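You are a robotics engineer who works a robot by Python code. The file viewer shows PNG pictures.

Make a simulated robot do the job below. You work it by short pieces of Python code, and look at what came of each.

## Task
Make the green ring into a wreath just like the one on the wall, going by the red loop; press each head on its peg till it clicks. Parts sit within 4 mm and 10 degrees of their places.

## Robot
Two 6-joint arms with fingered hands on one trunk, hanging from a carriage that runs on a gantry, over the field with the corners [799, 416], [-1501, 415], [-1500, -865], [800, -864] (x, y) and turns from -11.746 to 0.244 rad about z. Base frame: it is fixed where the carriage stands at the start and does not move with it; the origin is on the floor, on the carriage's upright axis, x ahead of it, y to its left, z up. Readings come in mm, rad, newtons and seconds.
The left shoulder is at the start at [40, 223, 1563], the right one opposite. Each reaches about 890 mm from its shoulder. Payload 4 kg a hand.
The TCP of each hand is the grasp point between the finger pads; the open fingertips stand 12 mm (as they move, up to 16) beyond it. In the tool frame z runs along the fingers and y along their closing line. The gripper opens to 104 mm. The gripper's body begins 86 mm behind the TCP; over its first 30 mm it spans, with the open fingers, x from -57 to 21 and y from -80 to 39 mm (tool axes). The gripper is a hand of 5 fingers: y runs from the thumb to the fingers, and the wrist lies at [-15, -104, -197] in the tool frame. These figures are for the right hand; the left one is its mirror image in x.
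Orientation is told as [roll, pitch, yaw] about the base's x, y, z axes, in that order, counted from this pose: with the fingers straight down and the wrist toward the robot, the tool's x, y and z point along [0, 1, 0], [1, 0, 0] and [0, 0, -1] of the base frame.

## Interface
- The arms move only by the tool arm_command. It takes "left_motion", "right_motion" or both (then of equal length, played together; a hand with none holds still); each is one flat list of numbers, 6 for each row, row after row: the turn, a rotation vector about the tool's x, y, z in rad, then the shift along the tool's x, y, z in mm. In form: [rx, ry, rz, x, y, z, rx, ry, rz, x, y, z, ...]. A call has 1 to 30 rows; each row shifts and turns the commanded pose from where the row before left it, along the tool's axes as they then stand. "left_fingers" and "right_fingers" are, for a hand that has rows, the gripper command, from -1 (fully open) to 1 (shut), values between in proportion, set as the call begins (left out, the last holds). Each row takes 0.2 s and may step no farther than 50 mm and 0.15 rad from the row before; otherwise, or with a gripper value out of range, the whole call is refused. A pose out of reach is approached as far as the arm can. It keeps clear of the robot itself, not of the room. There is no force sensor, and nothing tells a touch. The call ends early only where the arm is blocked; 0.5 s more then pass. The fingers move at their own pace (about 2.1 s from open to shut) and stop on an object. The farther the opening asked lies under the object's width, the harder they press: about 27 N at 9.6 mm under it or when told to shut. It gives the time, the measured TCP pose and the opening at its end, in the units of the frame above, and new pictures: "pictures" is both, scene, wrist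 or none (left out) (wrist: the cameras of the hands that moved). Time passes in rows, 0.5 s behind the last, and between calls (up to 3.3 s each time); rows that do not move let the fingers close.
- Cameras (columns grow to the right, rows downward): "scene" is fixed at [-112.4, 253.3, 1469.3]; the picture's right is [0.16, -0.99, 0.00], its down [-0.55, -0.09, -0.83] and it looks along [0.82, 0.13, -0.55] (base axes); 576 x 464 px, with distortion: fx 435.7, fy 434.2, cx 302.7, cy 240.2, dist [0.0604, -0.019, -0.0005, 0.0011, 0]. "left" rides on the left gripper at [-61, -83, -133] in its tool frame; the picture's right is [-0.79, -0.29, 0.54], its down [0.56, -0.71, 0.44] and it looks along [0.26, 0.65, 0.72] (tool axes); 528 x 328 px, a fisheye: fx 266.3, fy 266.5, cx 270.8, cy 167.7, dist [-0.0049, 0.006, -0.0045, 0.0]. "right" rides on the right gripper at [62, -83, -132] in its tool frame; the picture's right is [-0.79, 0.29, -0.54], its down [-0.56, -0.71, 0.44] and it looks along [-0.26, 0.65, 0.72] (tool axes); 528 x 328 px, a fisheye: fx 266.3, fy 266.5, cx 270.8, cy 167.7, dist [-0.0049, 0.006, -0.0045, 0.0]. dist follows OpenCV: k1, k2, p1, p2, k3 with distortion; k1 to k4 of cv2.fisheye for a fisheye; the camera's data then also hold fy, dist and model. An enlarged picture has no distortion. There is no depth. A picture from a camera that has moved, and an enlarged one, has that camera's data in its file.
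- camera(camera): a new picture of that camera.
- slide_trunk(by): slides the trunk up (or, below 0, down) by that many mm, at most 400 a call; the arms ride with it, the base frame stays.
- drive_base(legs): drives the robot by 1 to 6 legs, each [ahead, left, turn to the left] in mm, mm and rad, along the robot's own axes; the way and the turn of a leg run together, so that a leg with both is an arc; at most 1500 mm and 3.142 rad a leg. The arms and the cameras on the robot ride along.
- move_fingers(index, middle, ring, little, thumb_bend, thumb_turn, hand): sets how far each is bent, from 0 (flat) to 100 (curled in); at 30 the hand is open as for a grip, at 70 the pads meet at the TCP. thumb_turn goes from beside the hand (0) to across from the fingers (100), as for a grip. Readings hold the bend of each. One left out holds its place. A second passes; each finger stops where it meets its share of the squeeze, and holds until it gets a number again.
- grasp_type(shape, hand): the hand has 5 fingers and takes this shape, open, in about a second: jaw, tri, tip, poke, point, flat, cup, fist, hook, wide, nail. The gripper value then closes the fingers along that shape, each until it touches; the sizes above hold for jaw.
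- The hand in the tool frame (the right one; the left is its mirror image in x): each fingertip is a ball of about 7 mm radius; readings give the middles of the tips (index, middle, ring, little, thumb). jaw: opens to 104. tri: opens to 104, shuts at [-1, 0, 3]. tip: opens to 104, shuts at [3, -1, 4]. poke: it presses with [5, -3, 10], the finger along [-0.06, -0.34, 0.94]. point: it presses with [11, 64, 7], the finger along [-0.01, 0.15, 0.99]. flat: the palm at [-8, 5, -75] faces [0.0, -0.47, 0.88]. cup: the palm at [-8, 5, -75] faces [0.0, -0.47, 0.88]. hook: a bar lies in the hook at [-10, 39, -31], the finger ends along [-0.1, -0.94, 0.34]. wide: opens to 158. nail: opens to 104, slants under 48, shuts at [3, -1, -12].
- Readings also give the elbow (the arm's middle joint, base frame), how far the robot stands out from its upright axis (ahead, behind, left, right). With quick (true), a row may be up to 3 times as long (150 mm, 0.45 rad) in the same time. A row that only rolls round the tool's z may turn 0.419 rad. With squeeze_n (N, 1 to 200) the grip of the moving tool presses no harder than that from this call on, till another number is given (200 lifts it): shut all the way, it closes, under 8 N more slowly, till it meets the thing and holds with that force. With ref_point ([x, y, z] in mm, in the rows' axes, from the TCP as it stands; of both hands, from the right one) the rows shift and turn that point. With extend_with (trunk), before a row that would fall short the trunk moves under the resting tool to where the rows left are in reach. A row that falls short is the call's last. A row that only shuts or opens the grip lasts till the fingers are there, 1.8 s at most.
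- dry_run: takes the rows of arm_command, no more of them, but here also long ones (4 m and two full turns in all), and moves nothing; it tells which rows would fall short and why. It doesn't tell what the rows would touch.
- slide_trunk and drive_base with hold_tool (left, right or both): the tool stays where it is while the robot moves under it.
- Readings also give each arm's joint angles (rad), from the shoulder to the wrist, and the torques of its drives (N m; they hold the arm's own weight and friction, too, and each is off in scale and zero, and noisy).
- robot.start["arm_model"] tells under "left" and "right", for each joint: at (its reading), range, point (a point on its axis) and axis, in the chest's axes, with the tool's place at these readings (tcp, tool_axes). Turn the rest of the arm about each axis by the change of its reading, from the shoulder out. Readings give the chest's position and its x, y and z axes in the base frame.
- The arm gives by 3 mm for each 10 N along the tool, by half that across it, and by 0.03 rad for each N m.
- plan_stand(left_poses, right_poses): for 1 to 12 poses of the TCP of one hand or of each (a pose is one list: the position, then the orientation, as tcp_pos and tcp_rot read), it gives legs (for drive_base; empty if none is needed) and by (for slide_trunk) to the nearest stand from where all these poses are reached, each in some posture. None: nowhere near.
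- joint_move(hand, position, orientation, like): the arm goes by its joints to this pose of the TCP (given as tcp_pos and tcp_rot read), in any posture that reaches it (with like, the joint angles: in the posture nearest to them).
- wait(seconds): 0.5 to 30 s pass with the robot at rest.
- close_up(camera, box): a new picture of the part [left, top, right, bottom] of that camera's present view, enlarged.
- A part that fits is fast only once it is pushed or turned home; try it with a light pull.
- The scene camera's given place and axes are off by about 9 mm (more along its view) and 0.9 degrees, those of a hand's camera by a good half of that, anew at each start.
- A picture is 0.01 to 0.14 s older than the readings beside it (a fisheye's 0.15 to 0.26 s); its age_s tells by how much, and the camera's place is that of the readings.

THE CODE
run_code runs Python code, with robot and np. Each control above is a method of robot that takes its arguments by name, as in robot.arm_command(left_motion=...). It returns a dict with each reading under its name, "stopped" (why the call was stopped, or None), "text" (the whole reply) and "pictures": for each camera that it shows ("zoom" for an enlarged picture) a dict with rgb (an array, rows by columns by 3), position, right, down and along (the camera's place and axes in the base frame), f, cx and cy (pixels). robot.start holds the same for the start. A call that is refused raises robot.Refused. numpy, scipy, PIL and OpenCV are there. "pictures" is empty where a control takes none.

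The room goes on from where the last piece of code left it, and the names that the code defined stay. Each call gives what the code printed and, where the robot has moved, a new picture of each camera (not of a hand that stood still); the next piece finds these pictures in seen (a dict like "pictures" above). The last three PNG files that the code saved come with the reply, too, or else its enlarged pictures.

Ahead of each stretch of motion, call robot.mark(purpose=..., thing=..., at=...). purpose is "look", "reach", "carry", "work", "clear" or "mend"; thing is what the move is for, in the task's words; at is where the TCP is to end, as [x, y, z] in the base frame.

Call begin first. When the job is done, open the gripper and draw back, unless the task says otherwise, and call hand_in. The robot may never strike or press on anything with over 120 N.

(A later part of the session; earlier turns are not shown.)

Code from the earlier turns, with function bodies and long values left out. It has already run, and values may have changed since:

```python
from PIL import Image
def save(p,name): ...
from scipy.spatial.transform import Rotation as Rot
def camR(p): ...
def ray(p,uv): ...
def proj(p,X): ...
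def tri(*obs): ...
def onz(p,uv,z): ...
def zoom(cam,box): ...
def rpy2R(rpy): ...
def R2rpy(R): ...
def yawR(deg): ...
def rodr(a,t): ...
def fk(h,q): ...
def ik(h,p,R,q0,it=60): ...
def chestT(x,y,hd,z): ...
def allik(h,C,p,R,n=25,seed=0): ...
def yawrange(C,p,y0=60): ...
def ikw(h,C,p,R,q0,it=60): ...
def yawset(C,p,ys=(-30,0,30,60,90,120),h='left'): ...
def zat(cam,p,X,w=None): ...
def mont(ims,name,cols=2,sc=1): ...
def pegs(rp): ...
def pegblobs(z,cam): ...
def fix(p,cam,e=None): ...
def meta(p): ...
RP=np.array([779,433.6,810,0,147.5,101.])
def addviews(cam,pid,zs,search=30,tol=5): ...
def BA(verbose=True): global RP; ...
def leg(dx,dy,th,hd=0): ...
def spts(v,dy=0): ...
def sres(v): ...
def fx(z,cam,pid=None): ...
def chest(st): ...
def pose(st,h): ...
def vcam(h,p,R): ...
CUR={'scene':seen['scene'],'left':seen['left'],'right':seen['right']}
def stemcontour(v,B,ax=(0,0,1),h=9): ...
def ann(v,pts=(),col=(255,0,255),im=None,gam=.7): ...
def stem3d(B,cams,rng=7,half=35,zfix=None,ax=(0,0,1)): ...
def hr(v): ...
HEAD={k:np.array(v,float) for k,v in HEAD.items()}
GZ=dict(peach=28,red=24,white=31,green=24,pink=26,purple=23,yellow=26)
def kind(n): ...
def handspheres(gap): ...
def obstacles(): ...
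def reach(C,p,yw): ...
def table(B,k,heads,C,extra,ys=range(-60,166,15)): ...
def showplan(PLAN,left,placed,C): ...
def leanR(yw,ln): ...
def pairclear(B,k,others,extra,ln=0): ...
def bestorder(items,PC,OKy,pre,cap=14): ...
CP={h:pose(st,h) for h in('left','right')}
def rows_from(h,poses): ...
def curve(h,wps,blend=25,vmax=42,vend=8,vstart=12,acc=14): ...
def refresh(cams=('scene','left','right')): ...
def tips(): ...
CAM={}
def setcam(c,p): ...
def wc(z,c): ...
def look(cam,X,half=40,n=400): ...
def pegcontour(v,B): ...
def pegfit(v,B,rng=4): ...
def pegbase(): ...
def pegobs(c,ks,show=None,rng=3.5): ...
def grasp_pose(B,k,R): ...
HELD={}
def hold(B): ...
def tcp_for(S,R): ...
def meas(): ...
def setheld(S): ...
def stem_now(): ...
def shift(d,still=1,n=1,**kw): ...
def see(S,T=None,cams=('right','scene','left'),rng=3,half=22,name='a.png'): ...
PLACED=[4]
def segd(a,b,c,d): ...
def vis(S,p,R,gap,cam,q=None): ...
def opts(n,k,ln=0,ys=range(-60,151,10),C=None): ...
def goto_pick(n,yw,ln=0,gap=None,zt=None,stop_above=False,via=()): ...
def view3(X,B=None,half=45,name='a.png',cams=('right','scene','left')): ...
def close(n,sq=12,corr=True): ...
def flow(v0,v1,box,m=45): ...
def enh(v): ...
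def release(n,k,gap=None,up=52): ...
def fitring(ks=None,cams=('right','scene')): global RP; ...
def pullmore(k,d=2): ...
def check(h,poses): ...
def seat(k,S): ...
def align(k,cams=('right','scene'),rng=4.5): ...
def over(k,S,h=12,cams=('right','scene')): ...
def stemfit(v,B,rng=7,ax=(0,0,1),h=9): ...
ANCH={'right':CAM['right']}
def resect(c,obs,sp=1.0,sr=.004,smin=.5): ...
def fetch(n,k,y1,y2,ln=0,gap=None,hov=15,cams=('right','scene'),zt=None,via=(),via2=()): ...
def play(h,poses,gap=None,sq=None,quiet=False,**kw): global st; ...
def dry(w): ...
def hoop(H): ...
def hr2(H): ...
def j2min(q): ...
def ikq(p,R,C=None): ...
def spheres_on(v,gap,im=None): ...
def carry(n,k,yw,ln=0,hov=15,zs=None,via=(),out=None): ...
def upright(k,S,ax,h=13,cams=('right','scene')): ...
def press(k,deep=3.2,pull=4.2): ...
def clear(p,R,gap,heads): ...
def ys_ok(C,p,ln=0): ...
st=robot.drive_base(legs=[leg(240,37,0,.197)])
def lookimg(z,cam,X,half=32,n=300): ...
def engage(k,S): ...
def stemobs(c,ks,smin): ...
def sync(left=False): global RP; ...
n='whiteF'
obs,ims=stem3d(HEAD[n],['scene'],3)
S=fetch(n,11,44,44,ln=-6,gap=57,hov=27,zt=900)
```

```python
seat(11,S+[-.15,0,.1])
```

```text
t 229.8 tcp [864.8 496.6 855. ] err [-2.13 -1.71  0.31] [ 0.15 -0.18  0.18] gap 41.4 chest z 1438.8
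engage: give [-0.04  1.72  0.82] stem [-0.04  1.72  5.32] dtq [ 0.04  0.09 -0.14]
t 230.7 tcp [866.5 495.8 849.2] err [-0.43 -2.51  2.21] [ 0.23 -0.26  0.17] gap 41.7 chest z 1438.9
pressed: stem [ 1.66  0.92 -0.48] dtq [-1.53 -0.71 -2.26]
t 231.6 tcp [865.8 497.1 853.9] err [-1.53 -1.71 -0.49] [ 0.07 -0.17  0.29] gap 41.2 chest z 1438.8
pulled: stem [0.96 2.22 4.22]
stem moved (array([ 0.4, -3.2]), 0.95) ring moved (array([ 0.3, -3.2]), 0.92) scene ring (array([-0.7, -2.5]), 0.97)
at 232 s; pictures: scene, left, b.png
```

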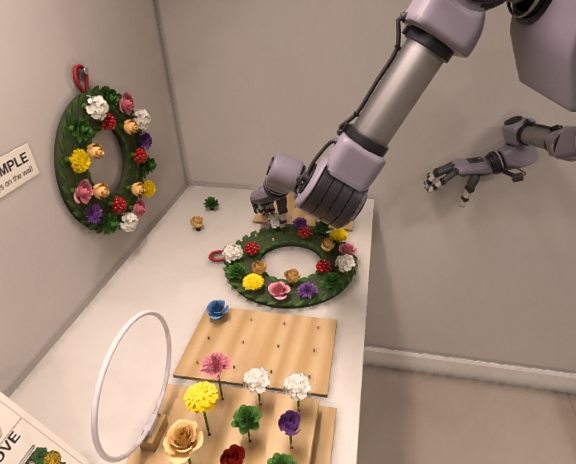

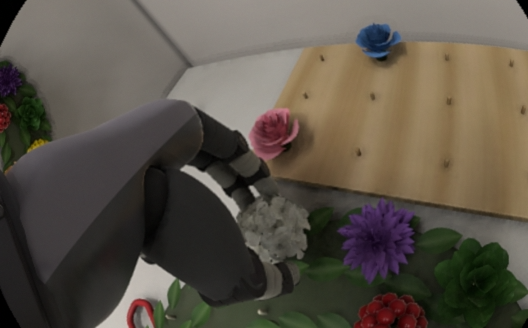

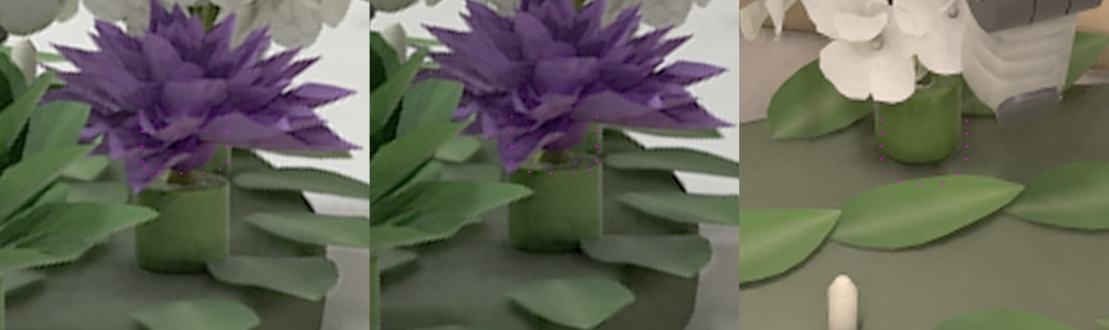

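```python
release(n,11,gap=55,up=54);PB=pegbase()
for sd in[(585,40,.197,1438.8),(585,60,.197,1438.8),(585,80,.197,1438.8)]:
    C=chestT(*sd);print(sd,{k:ys_ok(C,PB[k]) for k in(13,20,12)},{m:ys_ok(C,HEAD[m]) for m in('greenL','peachL','pinkF')})
C=chestT(585,60,.197,1438.8);opts('greenL',13,ys=range(30,141,10),C=C)
```

```text
(585, 40, 0.197, 1438.8) {13: '###########', 20: '###########', 12: '###########'} {'greenL': '....###....', 'peachL': '.##########', 'pinkF': '###########'}
(585, 60, 0.197, 1438.8) {13: '###########', 20: '###########', 12: '###########'} {'greenL': '...#####...', 'peachL': '###########', 'pinkF': '###########'}
(585, 80, 0.197, 1438.8) {13: '###########', 20: '###########', 12: '###########'} {'greenL': '..######...', 'peachL': '###########', 'pinkF': '###########'}
yaw     30  40  50  60  70  80  90 100 110 120 130 140 
pick    61  66  66  61  57  55  55x 53x 49x 48x 49x 52x
tall    57  70  78  82  81  80  77  63  52  43  37  35 
place   -2  -5  -7  -7  -4   0   5  11  11  10   5   0x
scene    0   3   7  12  15  19  22  23  23  20  16  12
at 233 s; pictures: scene, left
```

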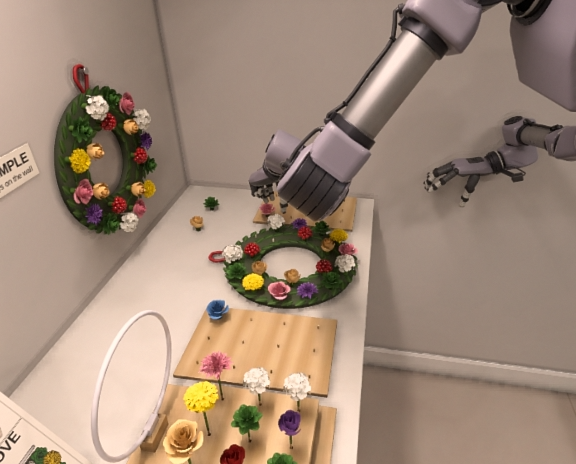

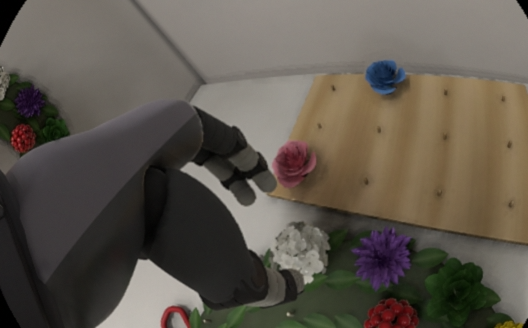

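```python
n='greenL';robot.mark(purpose='reach',thing='green head',at=[float(x) for x in HEAD[n]+[0,0,30]])
c0=chest(st)[0];r0=np.array(st['right_tcp_rot']);st=robot.drive_base(legs=[leg(0,145,0,.197)]);print(st['stopped'],st['time'],st['left_tcp_pos'],st['left_tcp_rot'],st['chest position'],st['right_tcp_pos'],st['right_tcp_rot'],r0)
dc=chest(st)[0]-c0;CP['left']=(CP['left'][0]+dc*[1,1,0],CP['left'][1]);print(meas()[0]-CP['left'][0],np.degrees(Rot.from_matrix(meas()[1]@CP['left'][1].T).as_rotvec()))
refresh();ANCH['right']=(ANCH['right'][0]+dc*[1,1,0],ANCH['right'][1]);CAM['right']=(CAM['right'][0]+dc*[1,1,0],CAM['right'][1])
HEAD[n]=np.array([977.3,724.5,797.8]);HEAD['peachL']=np.array([857.4,722.6,797.8]);OFF=np.array([-1.2,-1.6,0])
```

```text
None 234.9 [865.6, 637.7, 904.7] [-0.105, -0.005, 0.77] [582.8, 63.1, 1437.7] [1051.1, 177.9, 864.3] [-0.001, -0.486, 1.746] [-0.   -0.49  1.75]
[ 0.67 -3.21  0.81] [ 0.19 -0.22  0.12]
at 235 s; pictures: scene, right, left
```

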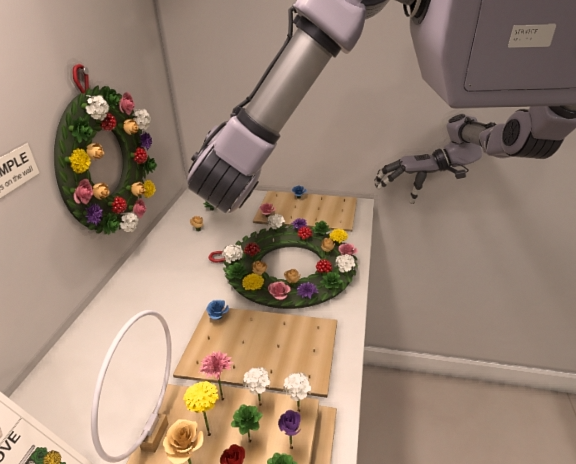

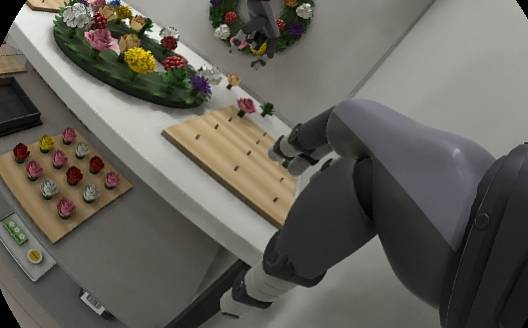

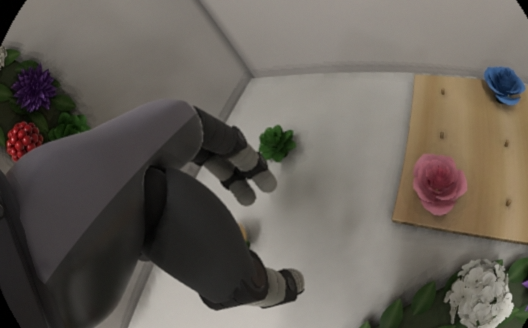

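```python
OFF=np.array([-.8,-2,.2]);goto_pick(n,62,0,gap=59,zt=880);sync();view3(HEAD[n]+[0,0,25],HEAD[n])
o=stemobs('right',[6,7,8,9,10,11,18,19,14,0],.3);print([(x[0],x[3]) for x in o])
```

```text
ok rows 7 margin 0.59 j6 0.61 dq 0.24 arm 106 clear [51.44 62.03] own 3.5
t 236.7 tcp [980.8 724.  827.6] err [ 2.07 -2.62 -0.  ] [ 0.02 -0.08  0.17] gap 58.6 chest z 1437.7
ring moved [0.89 0.86 0.16] [12, 20, 16, 0, 2, 17, 6, 18, 8, 14, 11] med res 0.04
right too few pegs 1
[(6, array([-2.25, -0.8 ])), (7, array([-2. , -0.5])), (8, array([-2.1 , -0.25])), (9, array([-2.1, -0.9])), (10, array([-2.15,  0.4 ])), (18, array([-1.9, -0.1])), (19, array([0.15, 2.5 ])), (14, array([-2.5,  0.1])), (0, array([-1.95, -1.1 ]))]
at 237 s; pictures: scene, left, a.png
```

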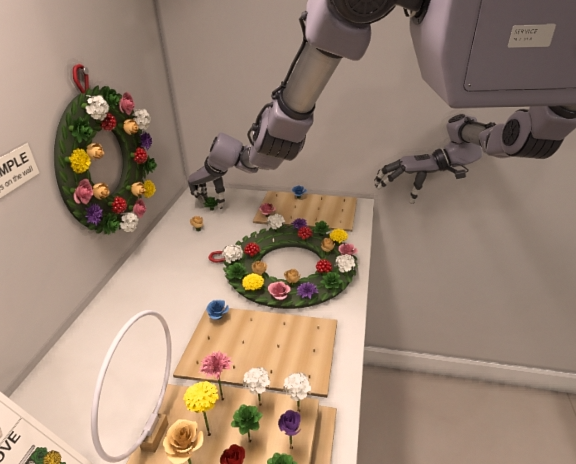

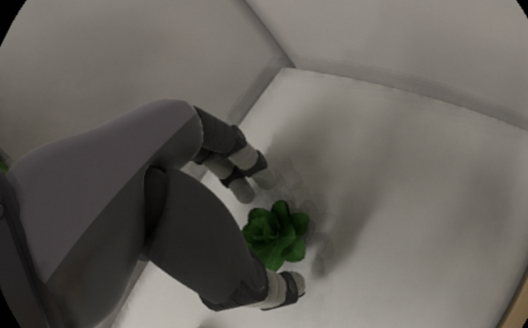

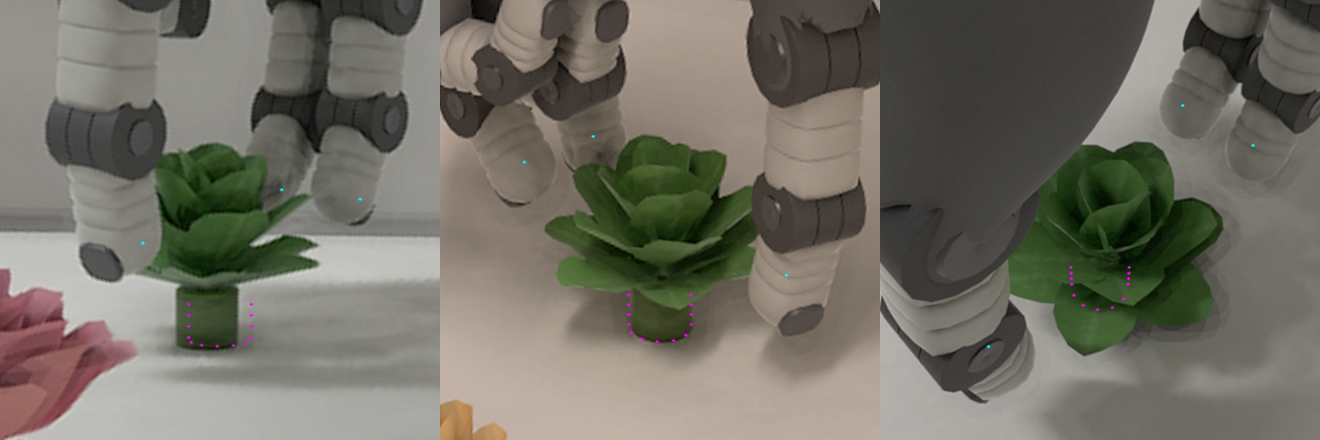

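```python
def sync2():
    ks=[k for k in range(21) if k not in PLACED]
    return resect('right',pegobs('right',ks,rng=3.5)+stemobs('right',[k for k in PLACED if k in(0,6,7,8,9,10,11,14,18)],.3),sp=1.5)
sync2();ANCH['right']=CAM['right'];HEAD[n]=HEAD[n]+[.5,0,0]
close(n);assert 37<st['left_finger_gap']<47
setheld(HEAD[n]+[0,0,.7]);OFF=np.array([0,-2.2,.2]);carry(n,13,106,0,hov=27);sync();sync2();S=align(13)
```

```text
right from anchor [0.78 0.63 0.5 ] [-0.03 -0.08 -0.  ] res {0: 1.0, 6: 0.2, 7: 0.1, 18: 0.3, 8: 0.2, 9: 0.0, 10: 0.1, 14: 0.2}
t 238.4 tcp [978.6 725.2 827.6] err [ 1.53 -1.85 -0.14] [ 0.31 -0.03  0.11] gap 41.3 chest z 1437.7
[[-8.1, 27.5, 4.0], [10.2, 27.2, 4.0], [0.4, -29.3, 2.7]]
ok rows 10 margin 0.49 j6 0.69 dq 0.20 arm 106 z 845 clear [53.18 23.09] 12.9
t 241.0 tcp [768.5 570.  870.1] err [ 1.09 -4.81 -0.01] [ 0.23 -0.17 -0.18] gap 40.2 chest z 1437.7
ring moved [ 0.    0.01 -0.02] [12, 13, 20, 16, 0, 2, 6, 18, 8, 14] med res 0.04
right too few pegs 1
right from anchor [-0.86  0.31  0.13] [-0.01 -0.04 -0.08] res {0: 2.2, 6: 0.2, 7: 0.2, 18: 0.5, 8: 0.1, 9: 1.0, 10: 0.1, 14: 0.6}
   right stem [-0.45  2.4 ] 1.22 peg [-0.02 -0.94] 0.38
   scene stem [0.3 3.1] 0.47 peg [ 0.02 -0.1 ] 0.61
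stem-peg [ 0.66 -3.01 24.85] vs reading [-0.37 -0.4  -2.14] res [-0.05  0.04 -0.02 -0.32]
at 241 s; pictures: scene, left, a.png
```

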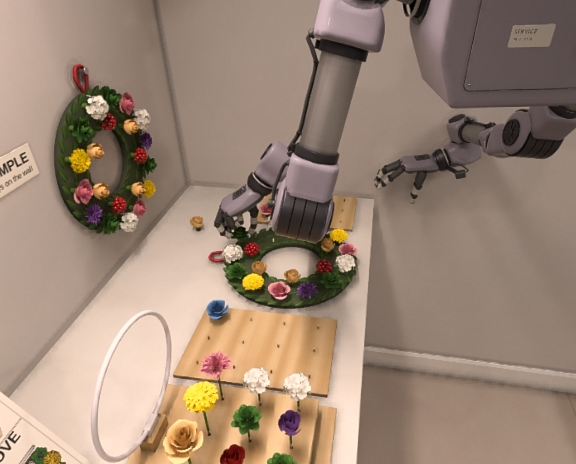

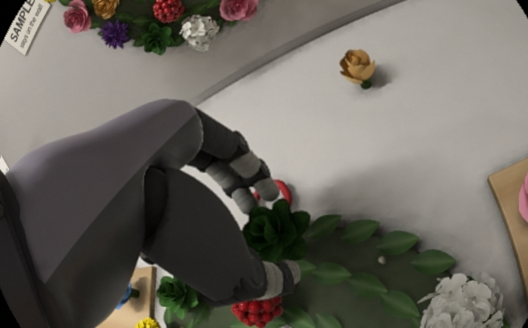

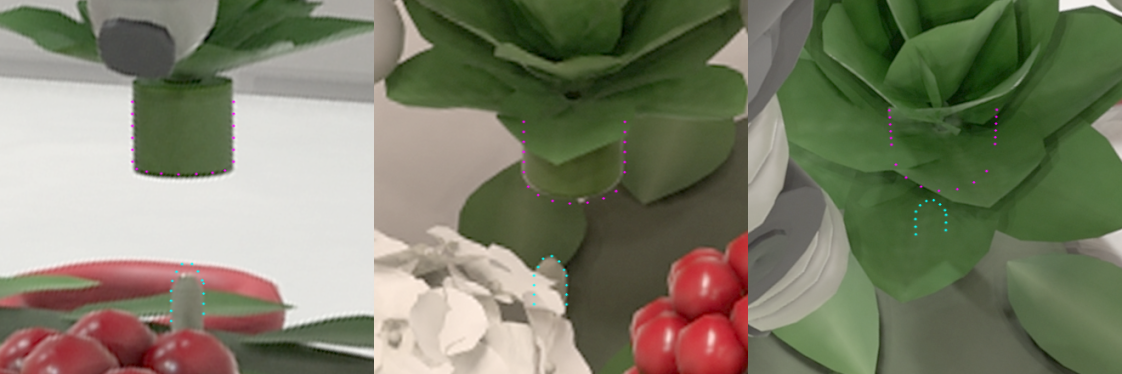

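```python
seat(13,S+[.1,.1,.1])
```

```text
t 242.7 tcp [768.  573.5 849.2] err [ 1.35 -4.22 -0.46] [ 0.23 -0.17 -0.18] gap 40.2 chest z 1437.7
engage: give [ 0.26  0.59 -0.45] stem [0.26 0.59 4.05] dtq [-0.07 -0.47  0.05]
t 244.0 tcp [768.7 574.6 843.9] err [ 2.05 -3.12  1.94] [ 0.17 -0.19 -0.17] gap 41.5 chest z 1437.8
pressed: stem [ 0.96  1.69 -1.25] dtq [-1.37 -0.37 -3.41]
t 245.3 tcp [768.6 574.8 850.1] err [ 1.55 -3.42  0.74] [ 0.16 -0.13 -0.23] gap 38.5 chest z 1437.7
pulled: stem [0.86 1.89 4.95]
stem moved (array([ 0.9, -0.1]), 0.64) ring moved (array([ 1.5, -0.1]), 0.96) scene ring (array([-1.2, -0.5]), 0.99)
at 245 s; pictures: scene, left, b.png
```

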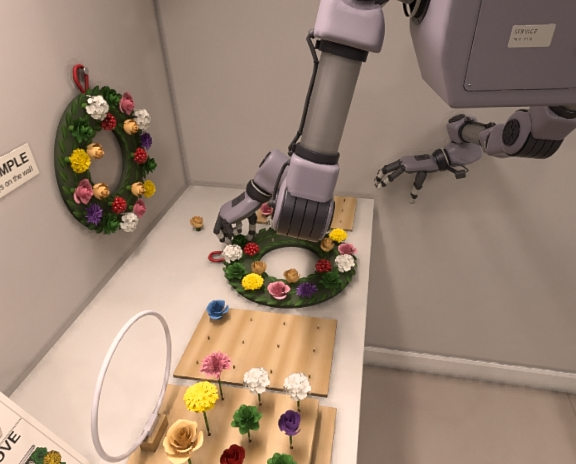

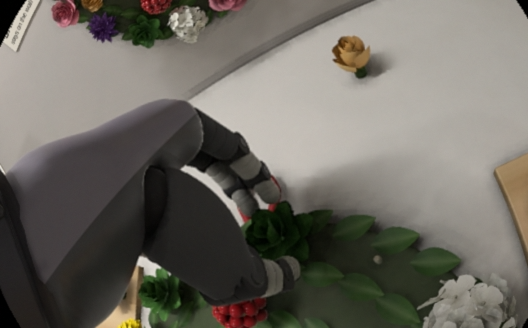

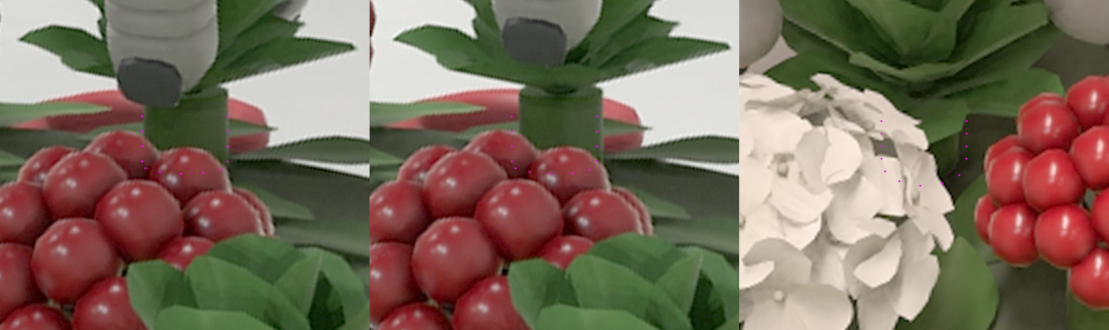

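```python
p,R=CP['left'];robot.mark(purpose='work',thing='green head, pull check',at=[float(x) for x in p+[0,0,-8]])
play('left',[(p,R),(p+[0,0,-4],R),(p+[0,0,-8],R)],gap=52);pd=CP['left'][0].copy()
play('left',[(pd,R)]*2,gap=0,sq=14);print(np.array(st['left_fingertips'])[[0,1,4]].tolist())
pullmore(13,4);HELD['down']=pd
```

```text
t 247.1 tcp [769.1 574.5 840.2] err [ 2.05 -3.72 -1.16] [ 0.26 -0.28 -0.12] gap 51.5 chest z 1437.7
t 248.6 tcp [769.1 574.  840.3] err [ 2.05 -4.22 -1.06] [ 0.2  -0.3  -0.12] gap 41.0 chest z 1437.7
[[-8.3, 27.7, 4.9], [10.3, 26.9, 4.0], [-0.4, -30.2, 4.1]]
t 249.4 tcp [767.1 574.9 844.3] err [ 0.05 -3.32 -1.06] [ 0.23 -0.17 -0.12] gap 40.4 chest z 1437.7
pulled: stem [-0.64  1.99 -0.85]
ring moved (array([-0.4, -2.6]), 0.92) scene ring (array([ 0.4, -2. ]), 0.98)
at 249 s; pictures: scene, left, b.png
```

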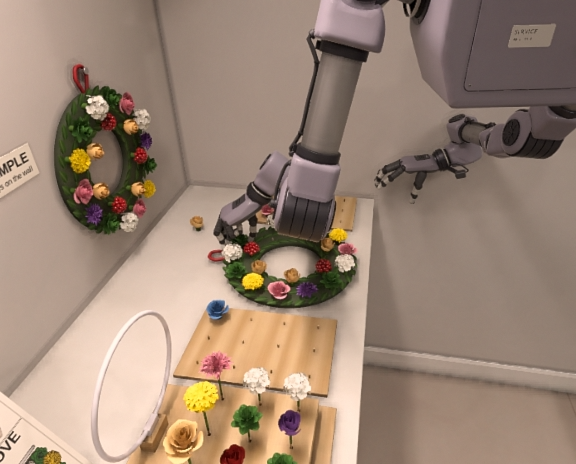

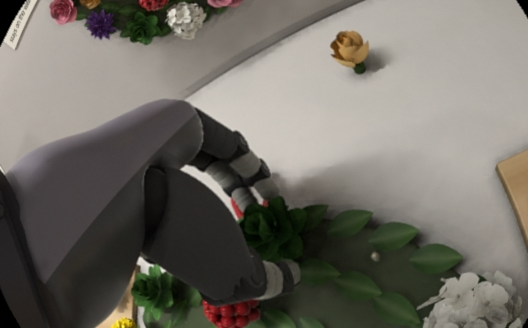

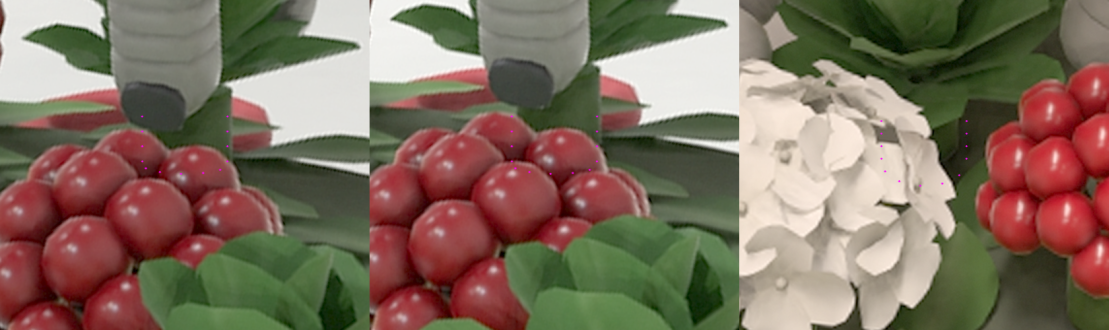

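```python
release(n,13,gap=53,up=58);n='peachL';sync();sync2();obs,ims=stem3d(HEAD[n],['right','scene'],3);print(HEAD[n],tri(*obs));mont(ims,'a.png',2,.7);opts(n,20,ys=range(40,141,10))
```

```text
ring moved [0.33 1.26 0.15] [12, 20, 16, 0, 2, 6, 18, 8, 14] med res 0.04
right too few pegs 1
right from anchor [-0.39 -0.15 -0.13] [ 0.09  0.04 -0.07] res {0: 1.2, 6: 0.1, 7: 0.1, 18: 0.4, 8: 0.1, 9: 1.0, 10: 0.1, 14: 0.2}
   right off [ 0.25 -0.8 ] score 1.18
   scene off [0.4  0.25] score 0.9
[857.4 722.6 797.8] (array([857.46, 722.22, 798.22]), [0.5, 0.5])
yaw     40  50  60  70  80  90 100 110 120 130 140 
pick    99  99  99  99  99  99  99  99  99  99  99 
tall    18  17  19  24  31  37  40  40  39  39  41 
place   -7  -3   1   7  12  18  23  18  13   7   2x
scene   -8   9  13  16  19  21  22  19  16  12   9
at 251 s; pictures: scene, left, a.png
```

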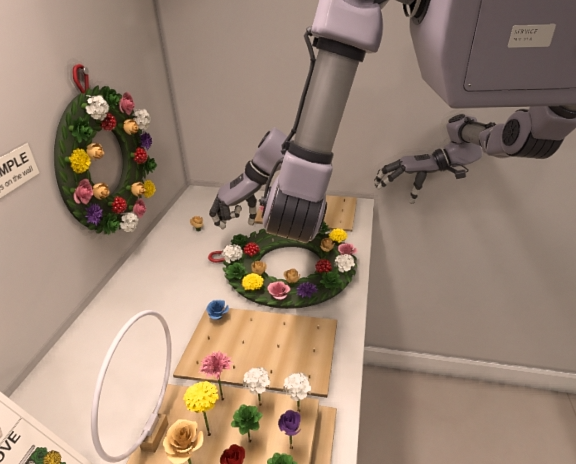

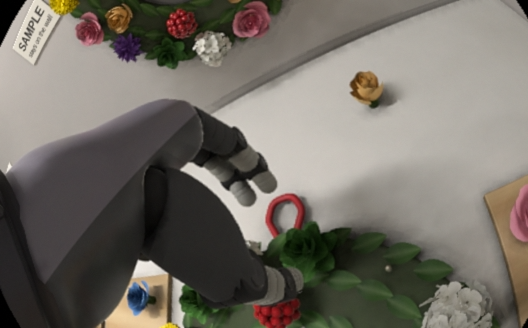

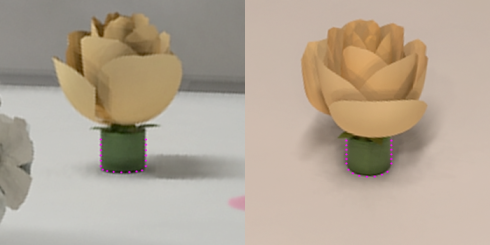

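```python
HEAD[n]=np.array([857.5,722.4,797.9]);OFF=np.array([1,-3.3,0]);GZ['peach']=28
goto_pick(n,100,0,gap=50,zt=885);close(n);view3(HEAD[n]+[0,0,25],HEAD[n],name='b.png');mont([np.array(Image.open('b.png'))],'b.png',1,.7);assert 27<st['left_finger_gap']<38
setheld(HEAD[n]+[0,0,.3]);carry(n,20,100,0,hov=29);sync();sync2();S=align(20)
```

```text
ok rows 8 margin 0.44 j6 1.11 dq 0.15 arm 125 clear [27.49 37.17] own 2.7
t 253.1 tcp [857.  722.7 830.2] err [ 0.08 -3.48  0.3 ] [-0.21 -0.15 -0.02] gap 50.2 chest z 1437.7
t 255.0 tcp [857.2 722.4 830.2] err [ 0.28 -3.78  0.3 ] [-0.09 -0.13 -0.02] gap 30.4 chest z 1437.7
[[-6.7, 21.3, 3.7], [9.7, 22.1, 4.3], [-0.7, -24.6, 2.8]]
ok rows 10 margin 0.42 j6 1.15 dq 0.14 arm 125 z 845 clear [33.57 21.29] 11.9
t 257.6 tcp [813.9 496.1 873.2] err [ 2.05 -2.45 -1.81] [-0.02 -0.24  0.04] gap 30.3 chest z 1437.7
ring moved [ 0.01  0.02 -0.01] [12, 20, 16, 0, 2, 17, 6, 18, 8, 9, 14] med res 0.04
right too few pegs 1
right from anchor [-0.06  0.2  -0.51] [0.05 0.07 0.01] res {0: 0.9, 6: 0.1, 7: 0.1, 18: 0.3, 8: 0.0, 9: 1.0, 10: 0.1, 14: 0.5}
   right stem [-2.2 -0.7] 1.06 peg [ 0.9 -2.3] 0.28
   scene stem [0.35 0.9 ] 0.82 peg [ 0.06 -0.02] 0.74
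stem-peg [-0.94  0.04 28.04] vs reading [-1.97 -0.8   0.85] res [ 0.07  0.1  -0.01 -0.05]
at 258 s; pictures: scene, left, b.png, a.png
```

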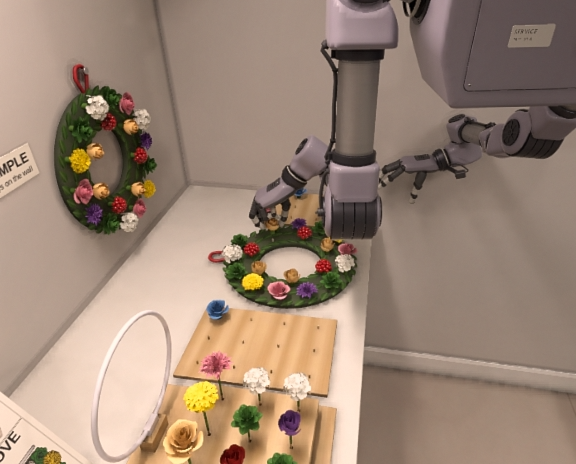

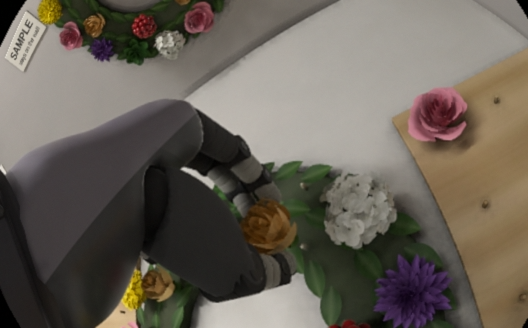

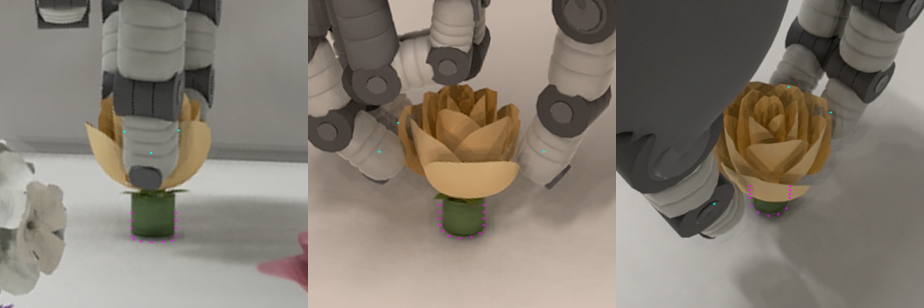

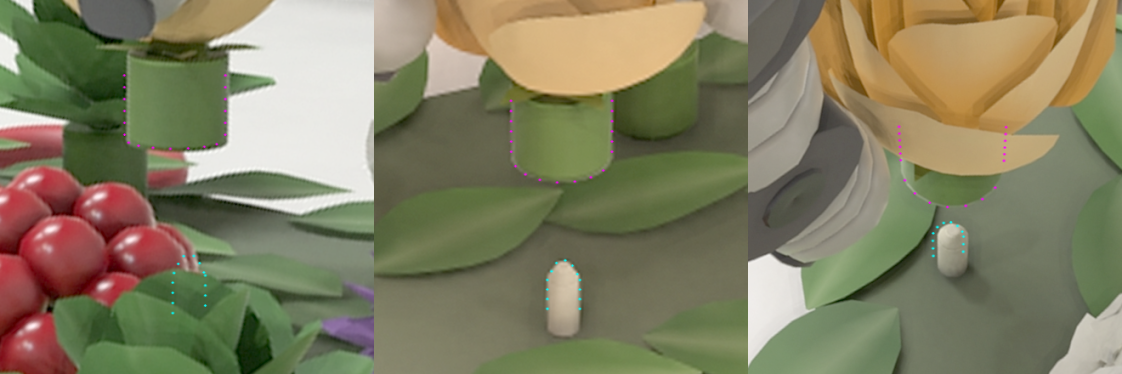

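```python
seat(20,S)
```

```text
t 259.3 tcp [814.2 496.  850.3] err [ 1.41 -2.51 -1.17] [ 0.   -0.35  0.04] gap 30.6 chest z 1437.7
engage: give [-0.64 -0.06  0.64] stem [-0.64 -0.06  5.14] dtq [-0.21 -0.19 -0.1 ]
t 260.2 tcp [814.8 494.5 847.2] err [ 2.01 -4.01  3.43] [ 0.21 -0.2   0.04] gap 30.6 chest z 1438.7
pressed: stem [-0.04 -1.56  2.04] dtq [-0.88 -1.41 -1.43]
t 261.1 tcp [814.1 495.4 850.2] err [ 0.91 -3.61 -0.97] [ 0.04 -0.23 -0.08] gap 30.5 chest z 1438.6
pulled: stem [-0.74 -0.66  5.04]
stem moved (array([ 0.3, -3.4]), 0.89) ring moved (array([ 0.1, -3.6]), 0.94) scene ring (array([ 0.6, -2.9]), 0.83)
at 261 s; pictures: scene, left, b.png
```

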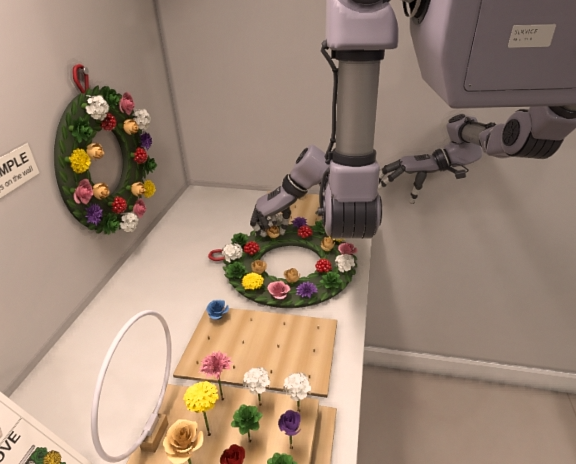

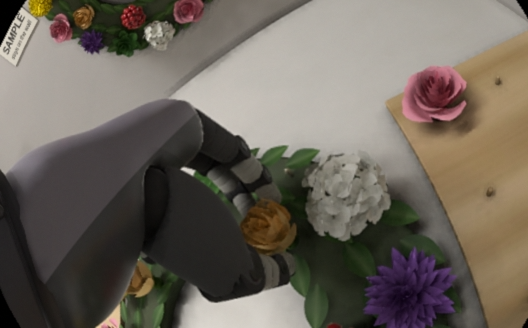

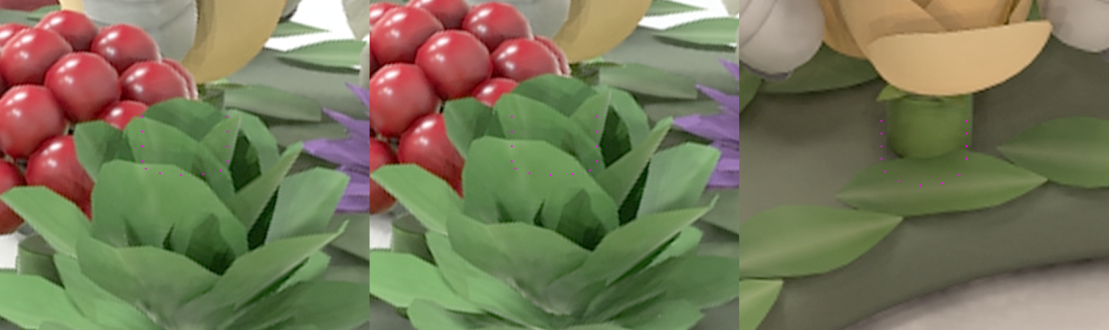

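```python
HELD['down']=HELD['down']+[0,0,.7];release(n,20,gap=45,up=56);n='pinkF';HEAD[n]=np.array([952.2,543.4,806.3]);sync();opts(n,12,ys=list(range(0,46,5))+list(range(110,161,10)))
```

```text
ring moved [ 0.65 -0.51 -0.22] [12, 16, 0, 2, 17, 6, 18, 8, 9, 14, 20] med res 0.04
right too few pegs 1
yaw      0   5  10  15  20  25  30  35  40  45 110 120 130 140 150 160 
pick    75  76  78  80  82  85  88  91  94  97  86  81  77  75  74  75 
tall    99  99  99  99  99  99  99  99  99  99  78  69  63  61  52  42 
place    4   6   9  12  15  14  11   8   5   2  -2  -5  -6  -5x -1x -2x
scene    2   0  -6 -14 -20 -23 -24 -22 -17 -11  24  20  16  12   7   3
at 263 s; pictures: scene, left, 1899_zoom.png, 1900_zoom.png, 1901_zoom.png
```

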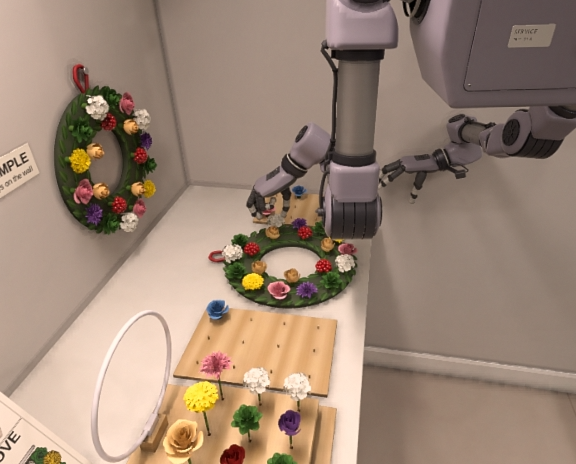

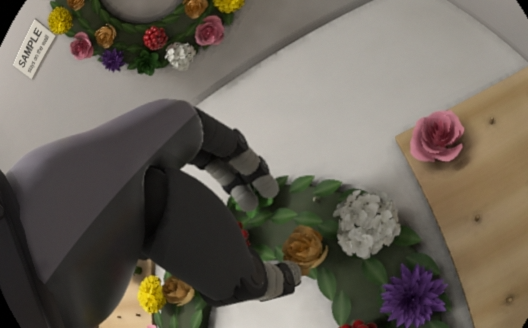

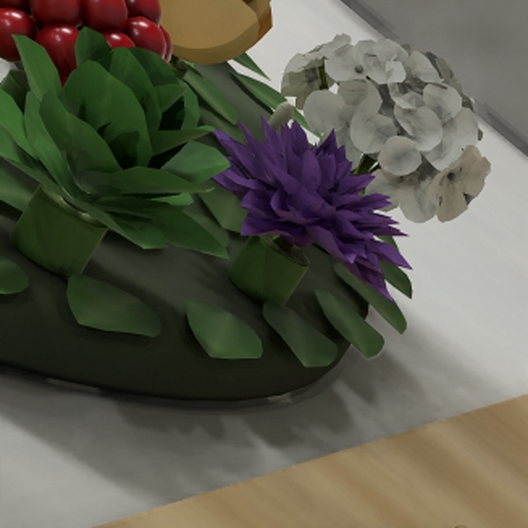

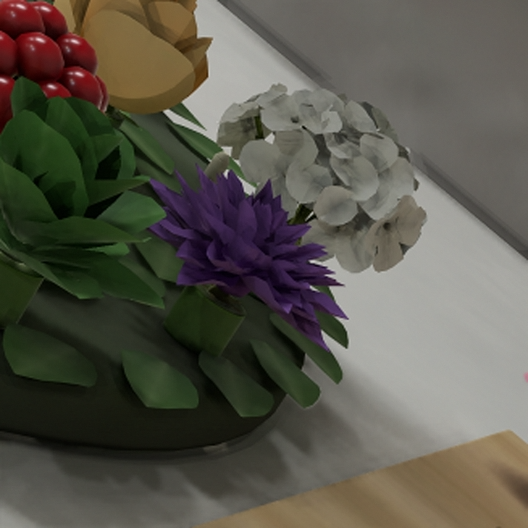

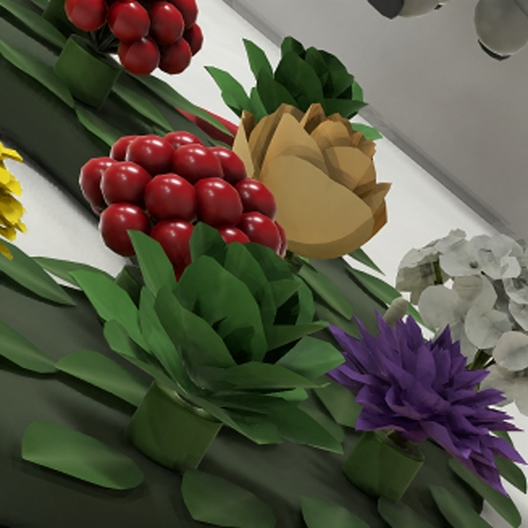

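```python
for ln in(10,15):opts(n,12,ln,ys=list(range(10,36,5))+[40,50,60,70,80])
```

```text
yaw     10  15  20  25  30  35  40  50  60  70  80 
pick    75  77  79  81  84  87  90  97  99  99  96 
tall    99  99  99  99  99  99  99  99  99  99  95 
place    9  12  14  11   8   5   2  -2  -5  -8  -8 
scene  -24 -22 -18 -12  -5   1   5   9  14  17  21 
yaw     10  15  20  25  30  35  40  50  60  70  80 
pick    72  73  75  77  80  83  86  93  99  94  86 
tall    99  99  99  99  99  99  99  99  99  99  85 
place    8  11  12   9   6   3   0  -3  -6  -8  -8 
scene  -19 -13  -6   0   1   3   5   9  14  17  21
at 263 s; pictures: none, as the robot has not moved
```

```python
OFF=np.array([1,-3.3,-.2]);GZ['pink']=26
goto_pick(n,55,10,gap=60,zt=895);close(n);view3(HEAD[n]+[0,0,25],HEAD[n],name='b.png');mont([np.array(Image.open('b.png'))],'b.png',1,.7);assert 38<st['left_finger_gap']<47
setheld(HEAD[n]+[0,0,.3]);carry(n,12,21,10,hov=33);sync();sync2()
T=pegbase()[12];S=stem_now();ims=[]
for c in('right','scene','left'):
    v=look(c,(S+T)/2+[0,0,5],30,500);uv,ct,s=stemfit(v,S,4.5);uvp,cp,sp=pegfit(v,T,3.5);print(c,(uv-proj(v,S))*v['mm'],round(s,2),(uvp-proj(v,T))*v['mm'],round(sp,2));ims.append(ann(v,cp[::3],(0,255,255),ann(v,ct[::2],gam=.6)))
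mont(ims,'a.png',3);print(S-T)
```

```text
ok rows 10 margin 0.42 j6 1.01 dq 0.12 arm 167 clear [137.05  27.41] own 3.5
t 265.1 tcp [952.4 543.5 837.4] err [-0.   -2.85  1.05] [ 0.08 -0.09  0.  ] gap 57.9 chest z 1438.6
t 266.6 tcp [951.9 543.6 837.5] err [-0.5  -2.75  1.15] [ 0.11 -0.04  0.12] gap 42.1 chest z 1438.6
[[-7.8, 28.2, 4.2], [10.1, 28.3, 3.8], [-0.9, -29.0, 3.1]]
ok rows 8 margin 0.49 j6 0.80 dq 0.13 arm 158 z 845 clear [141.64  13.04] 5.9
t 268.7 tcp [825.7 544.1 877.9] err [ 0.76 -4.7  -0.01] [-0.1  -0.47  0.08] gap 41.8 chest z 1438.6
ring moved [-0.04 -0.07 -0.07] [16, 0, 2, 17, 6, 18, 8, 14] med res 0.04
right too few pegs 1
right from anchor [ 0.24 -0.54 -0.36] [0.04 0.08 0.02] res {0: 1.1, 6: 0.3, 7: 0.1, 18: 0.3, 8: 0.1, 9: 1.0, 10: 0.1, 14: 0.6}
right [-0.6 -2.4] 1.11 [-0.48 -1.52] 0.44
scene [1.7  0.45] 0.02 [-0.28  2.64] 0.37
left [-3.35 -2.65] 0.52 [-1.84 -0.48] 0.85
[-0.34 -1.22 32.99]
at 269 s; pictures: scene, left, b.png, a.png
```

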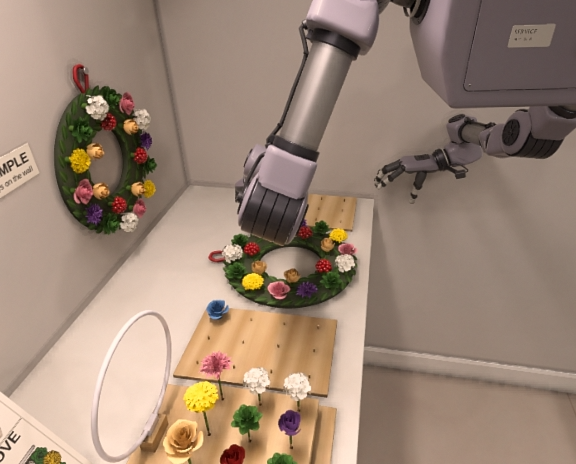

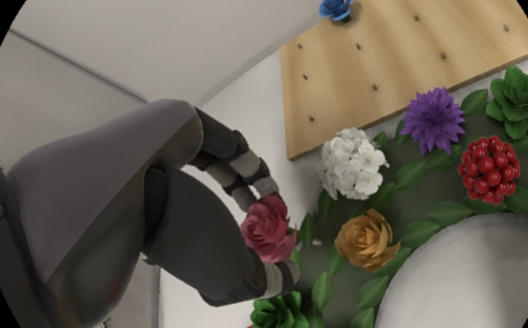

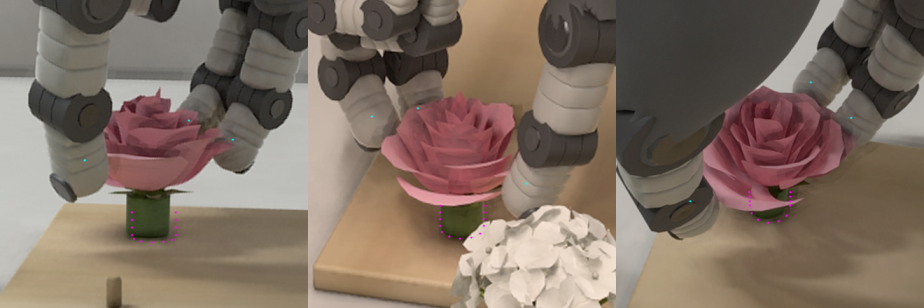

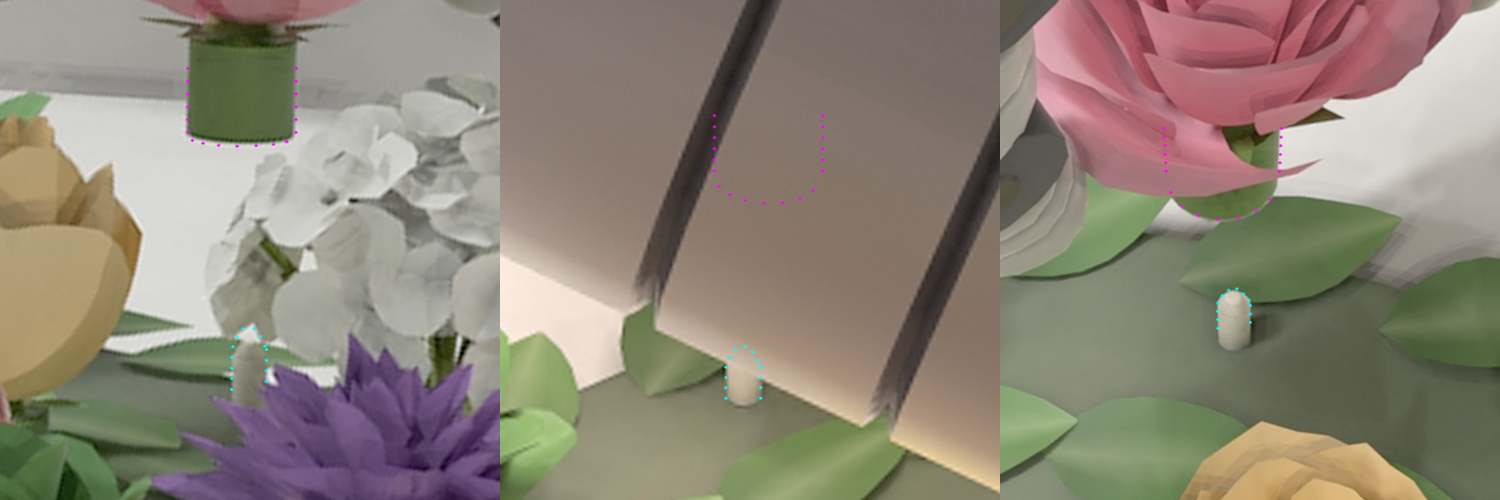

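```python
vr=look('right',(S+T)/2+[0,0,5],30,500);vl=look('left',(S+T)/2+[0,0,5],30,500)
A=np.array([vr['right'],vr['down'],vl['right'],vl['down']]);b=np.array([-.15,-2.95,-1.16,-1.95]);d=np.linalg.lstsq(A,b,rcond=None)[0];print(d,A@d-b,S+d-T)
assert np.abs(A@d-b).max()<.6
seat(12,S+d)
```

```text
[-0.71  1.03  2.68] [-0.16  0.09  0.1  -0.15] [-1.05 -0.19 35.66]
t 270.6 tcp [827.7 544.7 844.9] err [ 1.71 -4.29 -1.85] [-0.09 -0.34 -0.03] gap 41.5 chest z 1438.6
engage: give [ 0.95  0.41 -1.84] stem [0.95 0.41 2.66] dtq [ 0.53 -0.69 -0.17]
t 271.7 tcp [828.9 545.2 842.1] err [ 2.91 -3.79  3.05] [-0.02 -0.5   0.03] gap 41.7 chest z 1438.7
pressed: stem [ 2.15  0.91 -0.14] dtq [-2.   -0.44 -4.98]
t 272.7 tcp [828.4 546.2 845.8] err [ 2.01 -3.29 -0.65] [-0.02 -0.5   0.14] gap 41.6 chest z 1438.6
pulled: stem [1.65 1.91 3.56]
stem moved (array([ 0.3, -0.9]), 0.97) ring moved (array([ 0.5, -1. ]), 0.96) scene ring (array([-1. , -1.5]), 0.99)
at 273 s; pictures: scene, left, b.png
```

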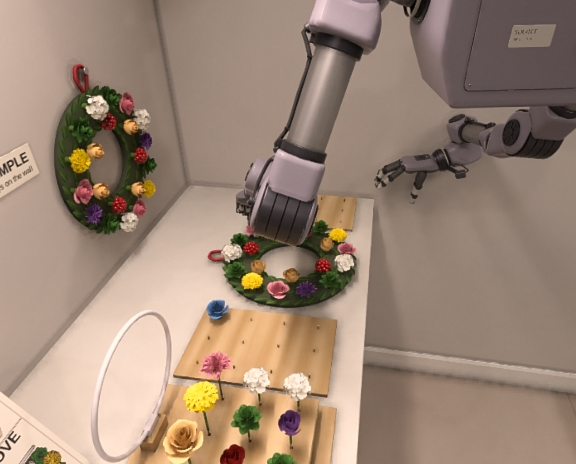

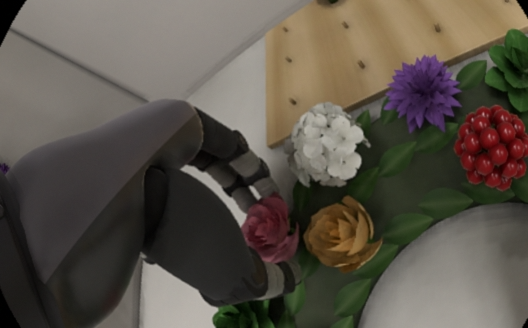

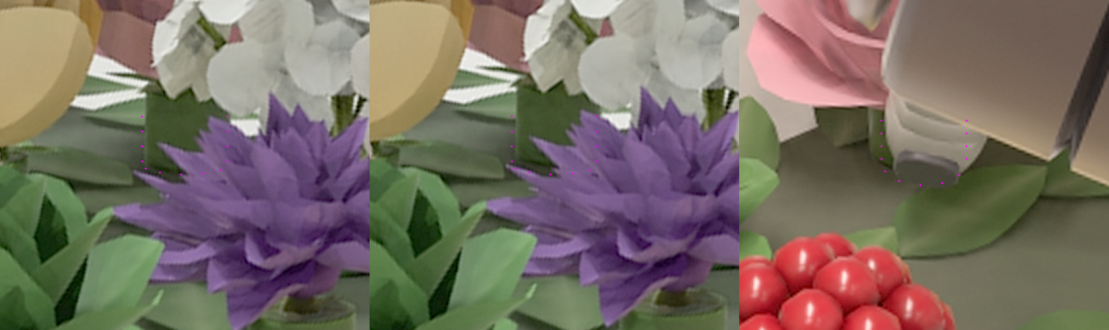

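```python
HELD['down']=HELD['down']+[-.5,-.5,1.2];release(n,12,gap=55,up=60)
for p,y in[((640,470,1040),21),((620,480,1050),21),((660,450,1050),25),((600,470,1040),30)]:
    ps=curve('left',[(CP['left'][0]+[-30,-10,60],CP['left'][1]),(np.array(p,float),yawR(y))],vstart=18,vend=8);m=vcam('left',np.array(p,float),yawR(y))
    print(p,check('left',ps),robot.dry_run(left_motion=rows_from('left',ps))['text'][:60].replace('\n',' '),proj(m,pegbase()[[0,2,4,6,8,10,12]]+[0,0,30]).round().astype(int).tolist())
```

```text
(640, 470, 1040) FAIL at [737.63 513.3  991.9 ] left hand would fall short: row 5, 6, 7, 8 (row 5: joint 1 a [[286, 229], [340, 289], [440, 272], [480, 179], [432, 111], [358, 108], [299, 155]]
(620, 480, 1050) FAIL at [728.22 516.4  996.59] left hand would fall short: row 4, 5, 6, 7, 8 (row 4: joint  [[295, 217], [349, 274], [445, 255], [480, 167], [434, 104], [363, 101], [307, 146]]
(660, 450, 1050) FAIL at [ 716.41  487.   1013.97] left hand would fall short: row 5, 6, 7, 8 (row 5: joint 1 a [[280, 239], [326, 304], [423, 297], [474, 208], [434, 133], [359, 122], [298, 166]]
(600, 470, 1040) FAIL at [ 701.57  505.86 1000.17] left hand would fall short: row 5, 6, 7, 8, 9 (row 5: joint  [[296, 193], [340, 256], [437, 252], [487, 168], [449, 98], [378, 87], [317, 125]]
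at 274 s; pictures: scene, left
```

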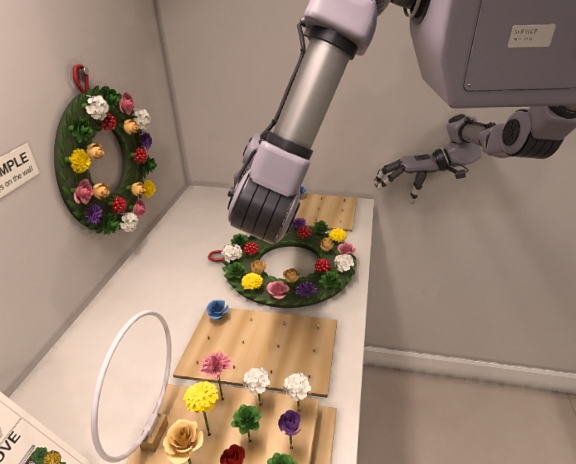

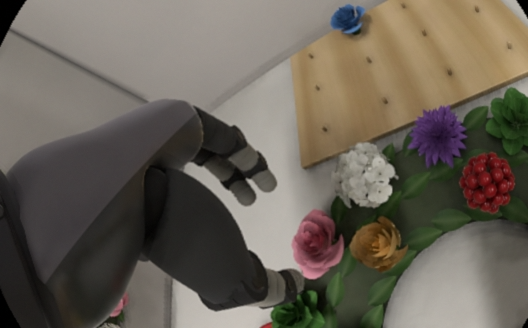

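```python
p,R=CP['left'];robot.mark(purpose='clear',thing='finished wreath',at=[float(x) for x in p+[-230,-110,145]])
play('left',curve('left',[(p+[0,0,25],R)],vstart=8,vend=6),gap=104)
st=robot.slide_trunk(by=120);print(st['stopped'],st['left_tcp_pos'],st['right_tcp_pos'])
st=robot.drive_base(legs=[leg(-230,-110,0,.197)]);print(st['stopped'],st['left_tcp_pos'],st['right_tcp_pos'],st['left_finger_gap'],st['right_finger_gap'])
st=robot.wait(seconds=.5);refresh()
for c in('left','right'):setcam(c,fx(CUR[c],c))
ctr=np.r_[RP[:2],830];mont([look('left',ctr,200,640),look('right',ctr,200,640)],'a.png');print(RP)
```

```text
t 275.2 tcp [827.1 545.2 927.7] err [ 1.11 -3.99 -0.45] [-0.07 -0.39  0.03] gap 91.2 chest z 1438.6
None [827.7, 544.4, 1046.4] [1052.1, 178.6, 985.7]
None [596.1, 436.1, 1047.5] [822.2, 69.2, 986.1] 101.1 103.8
[737.9  432.63 818.71   0.41 142.89  98.01]
at 280 s; pictures: scene, right, left, a.png
```

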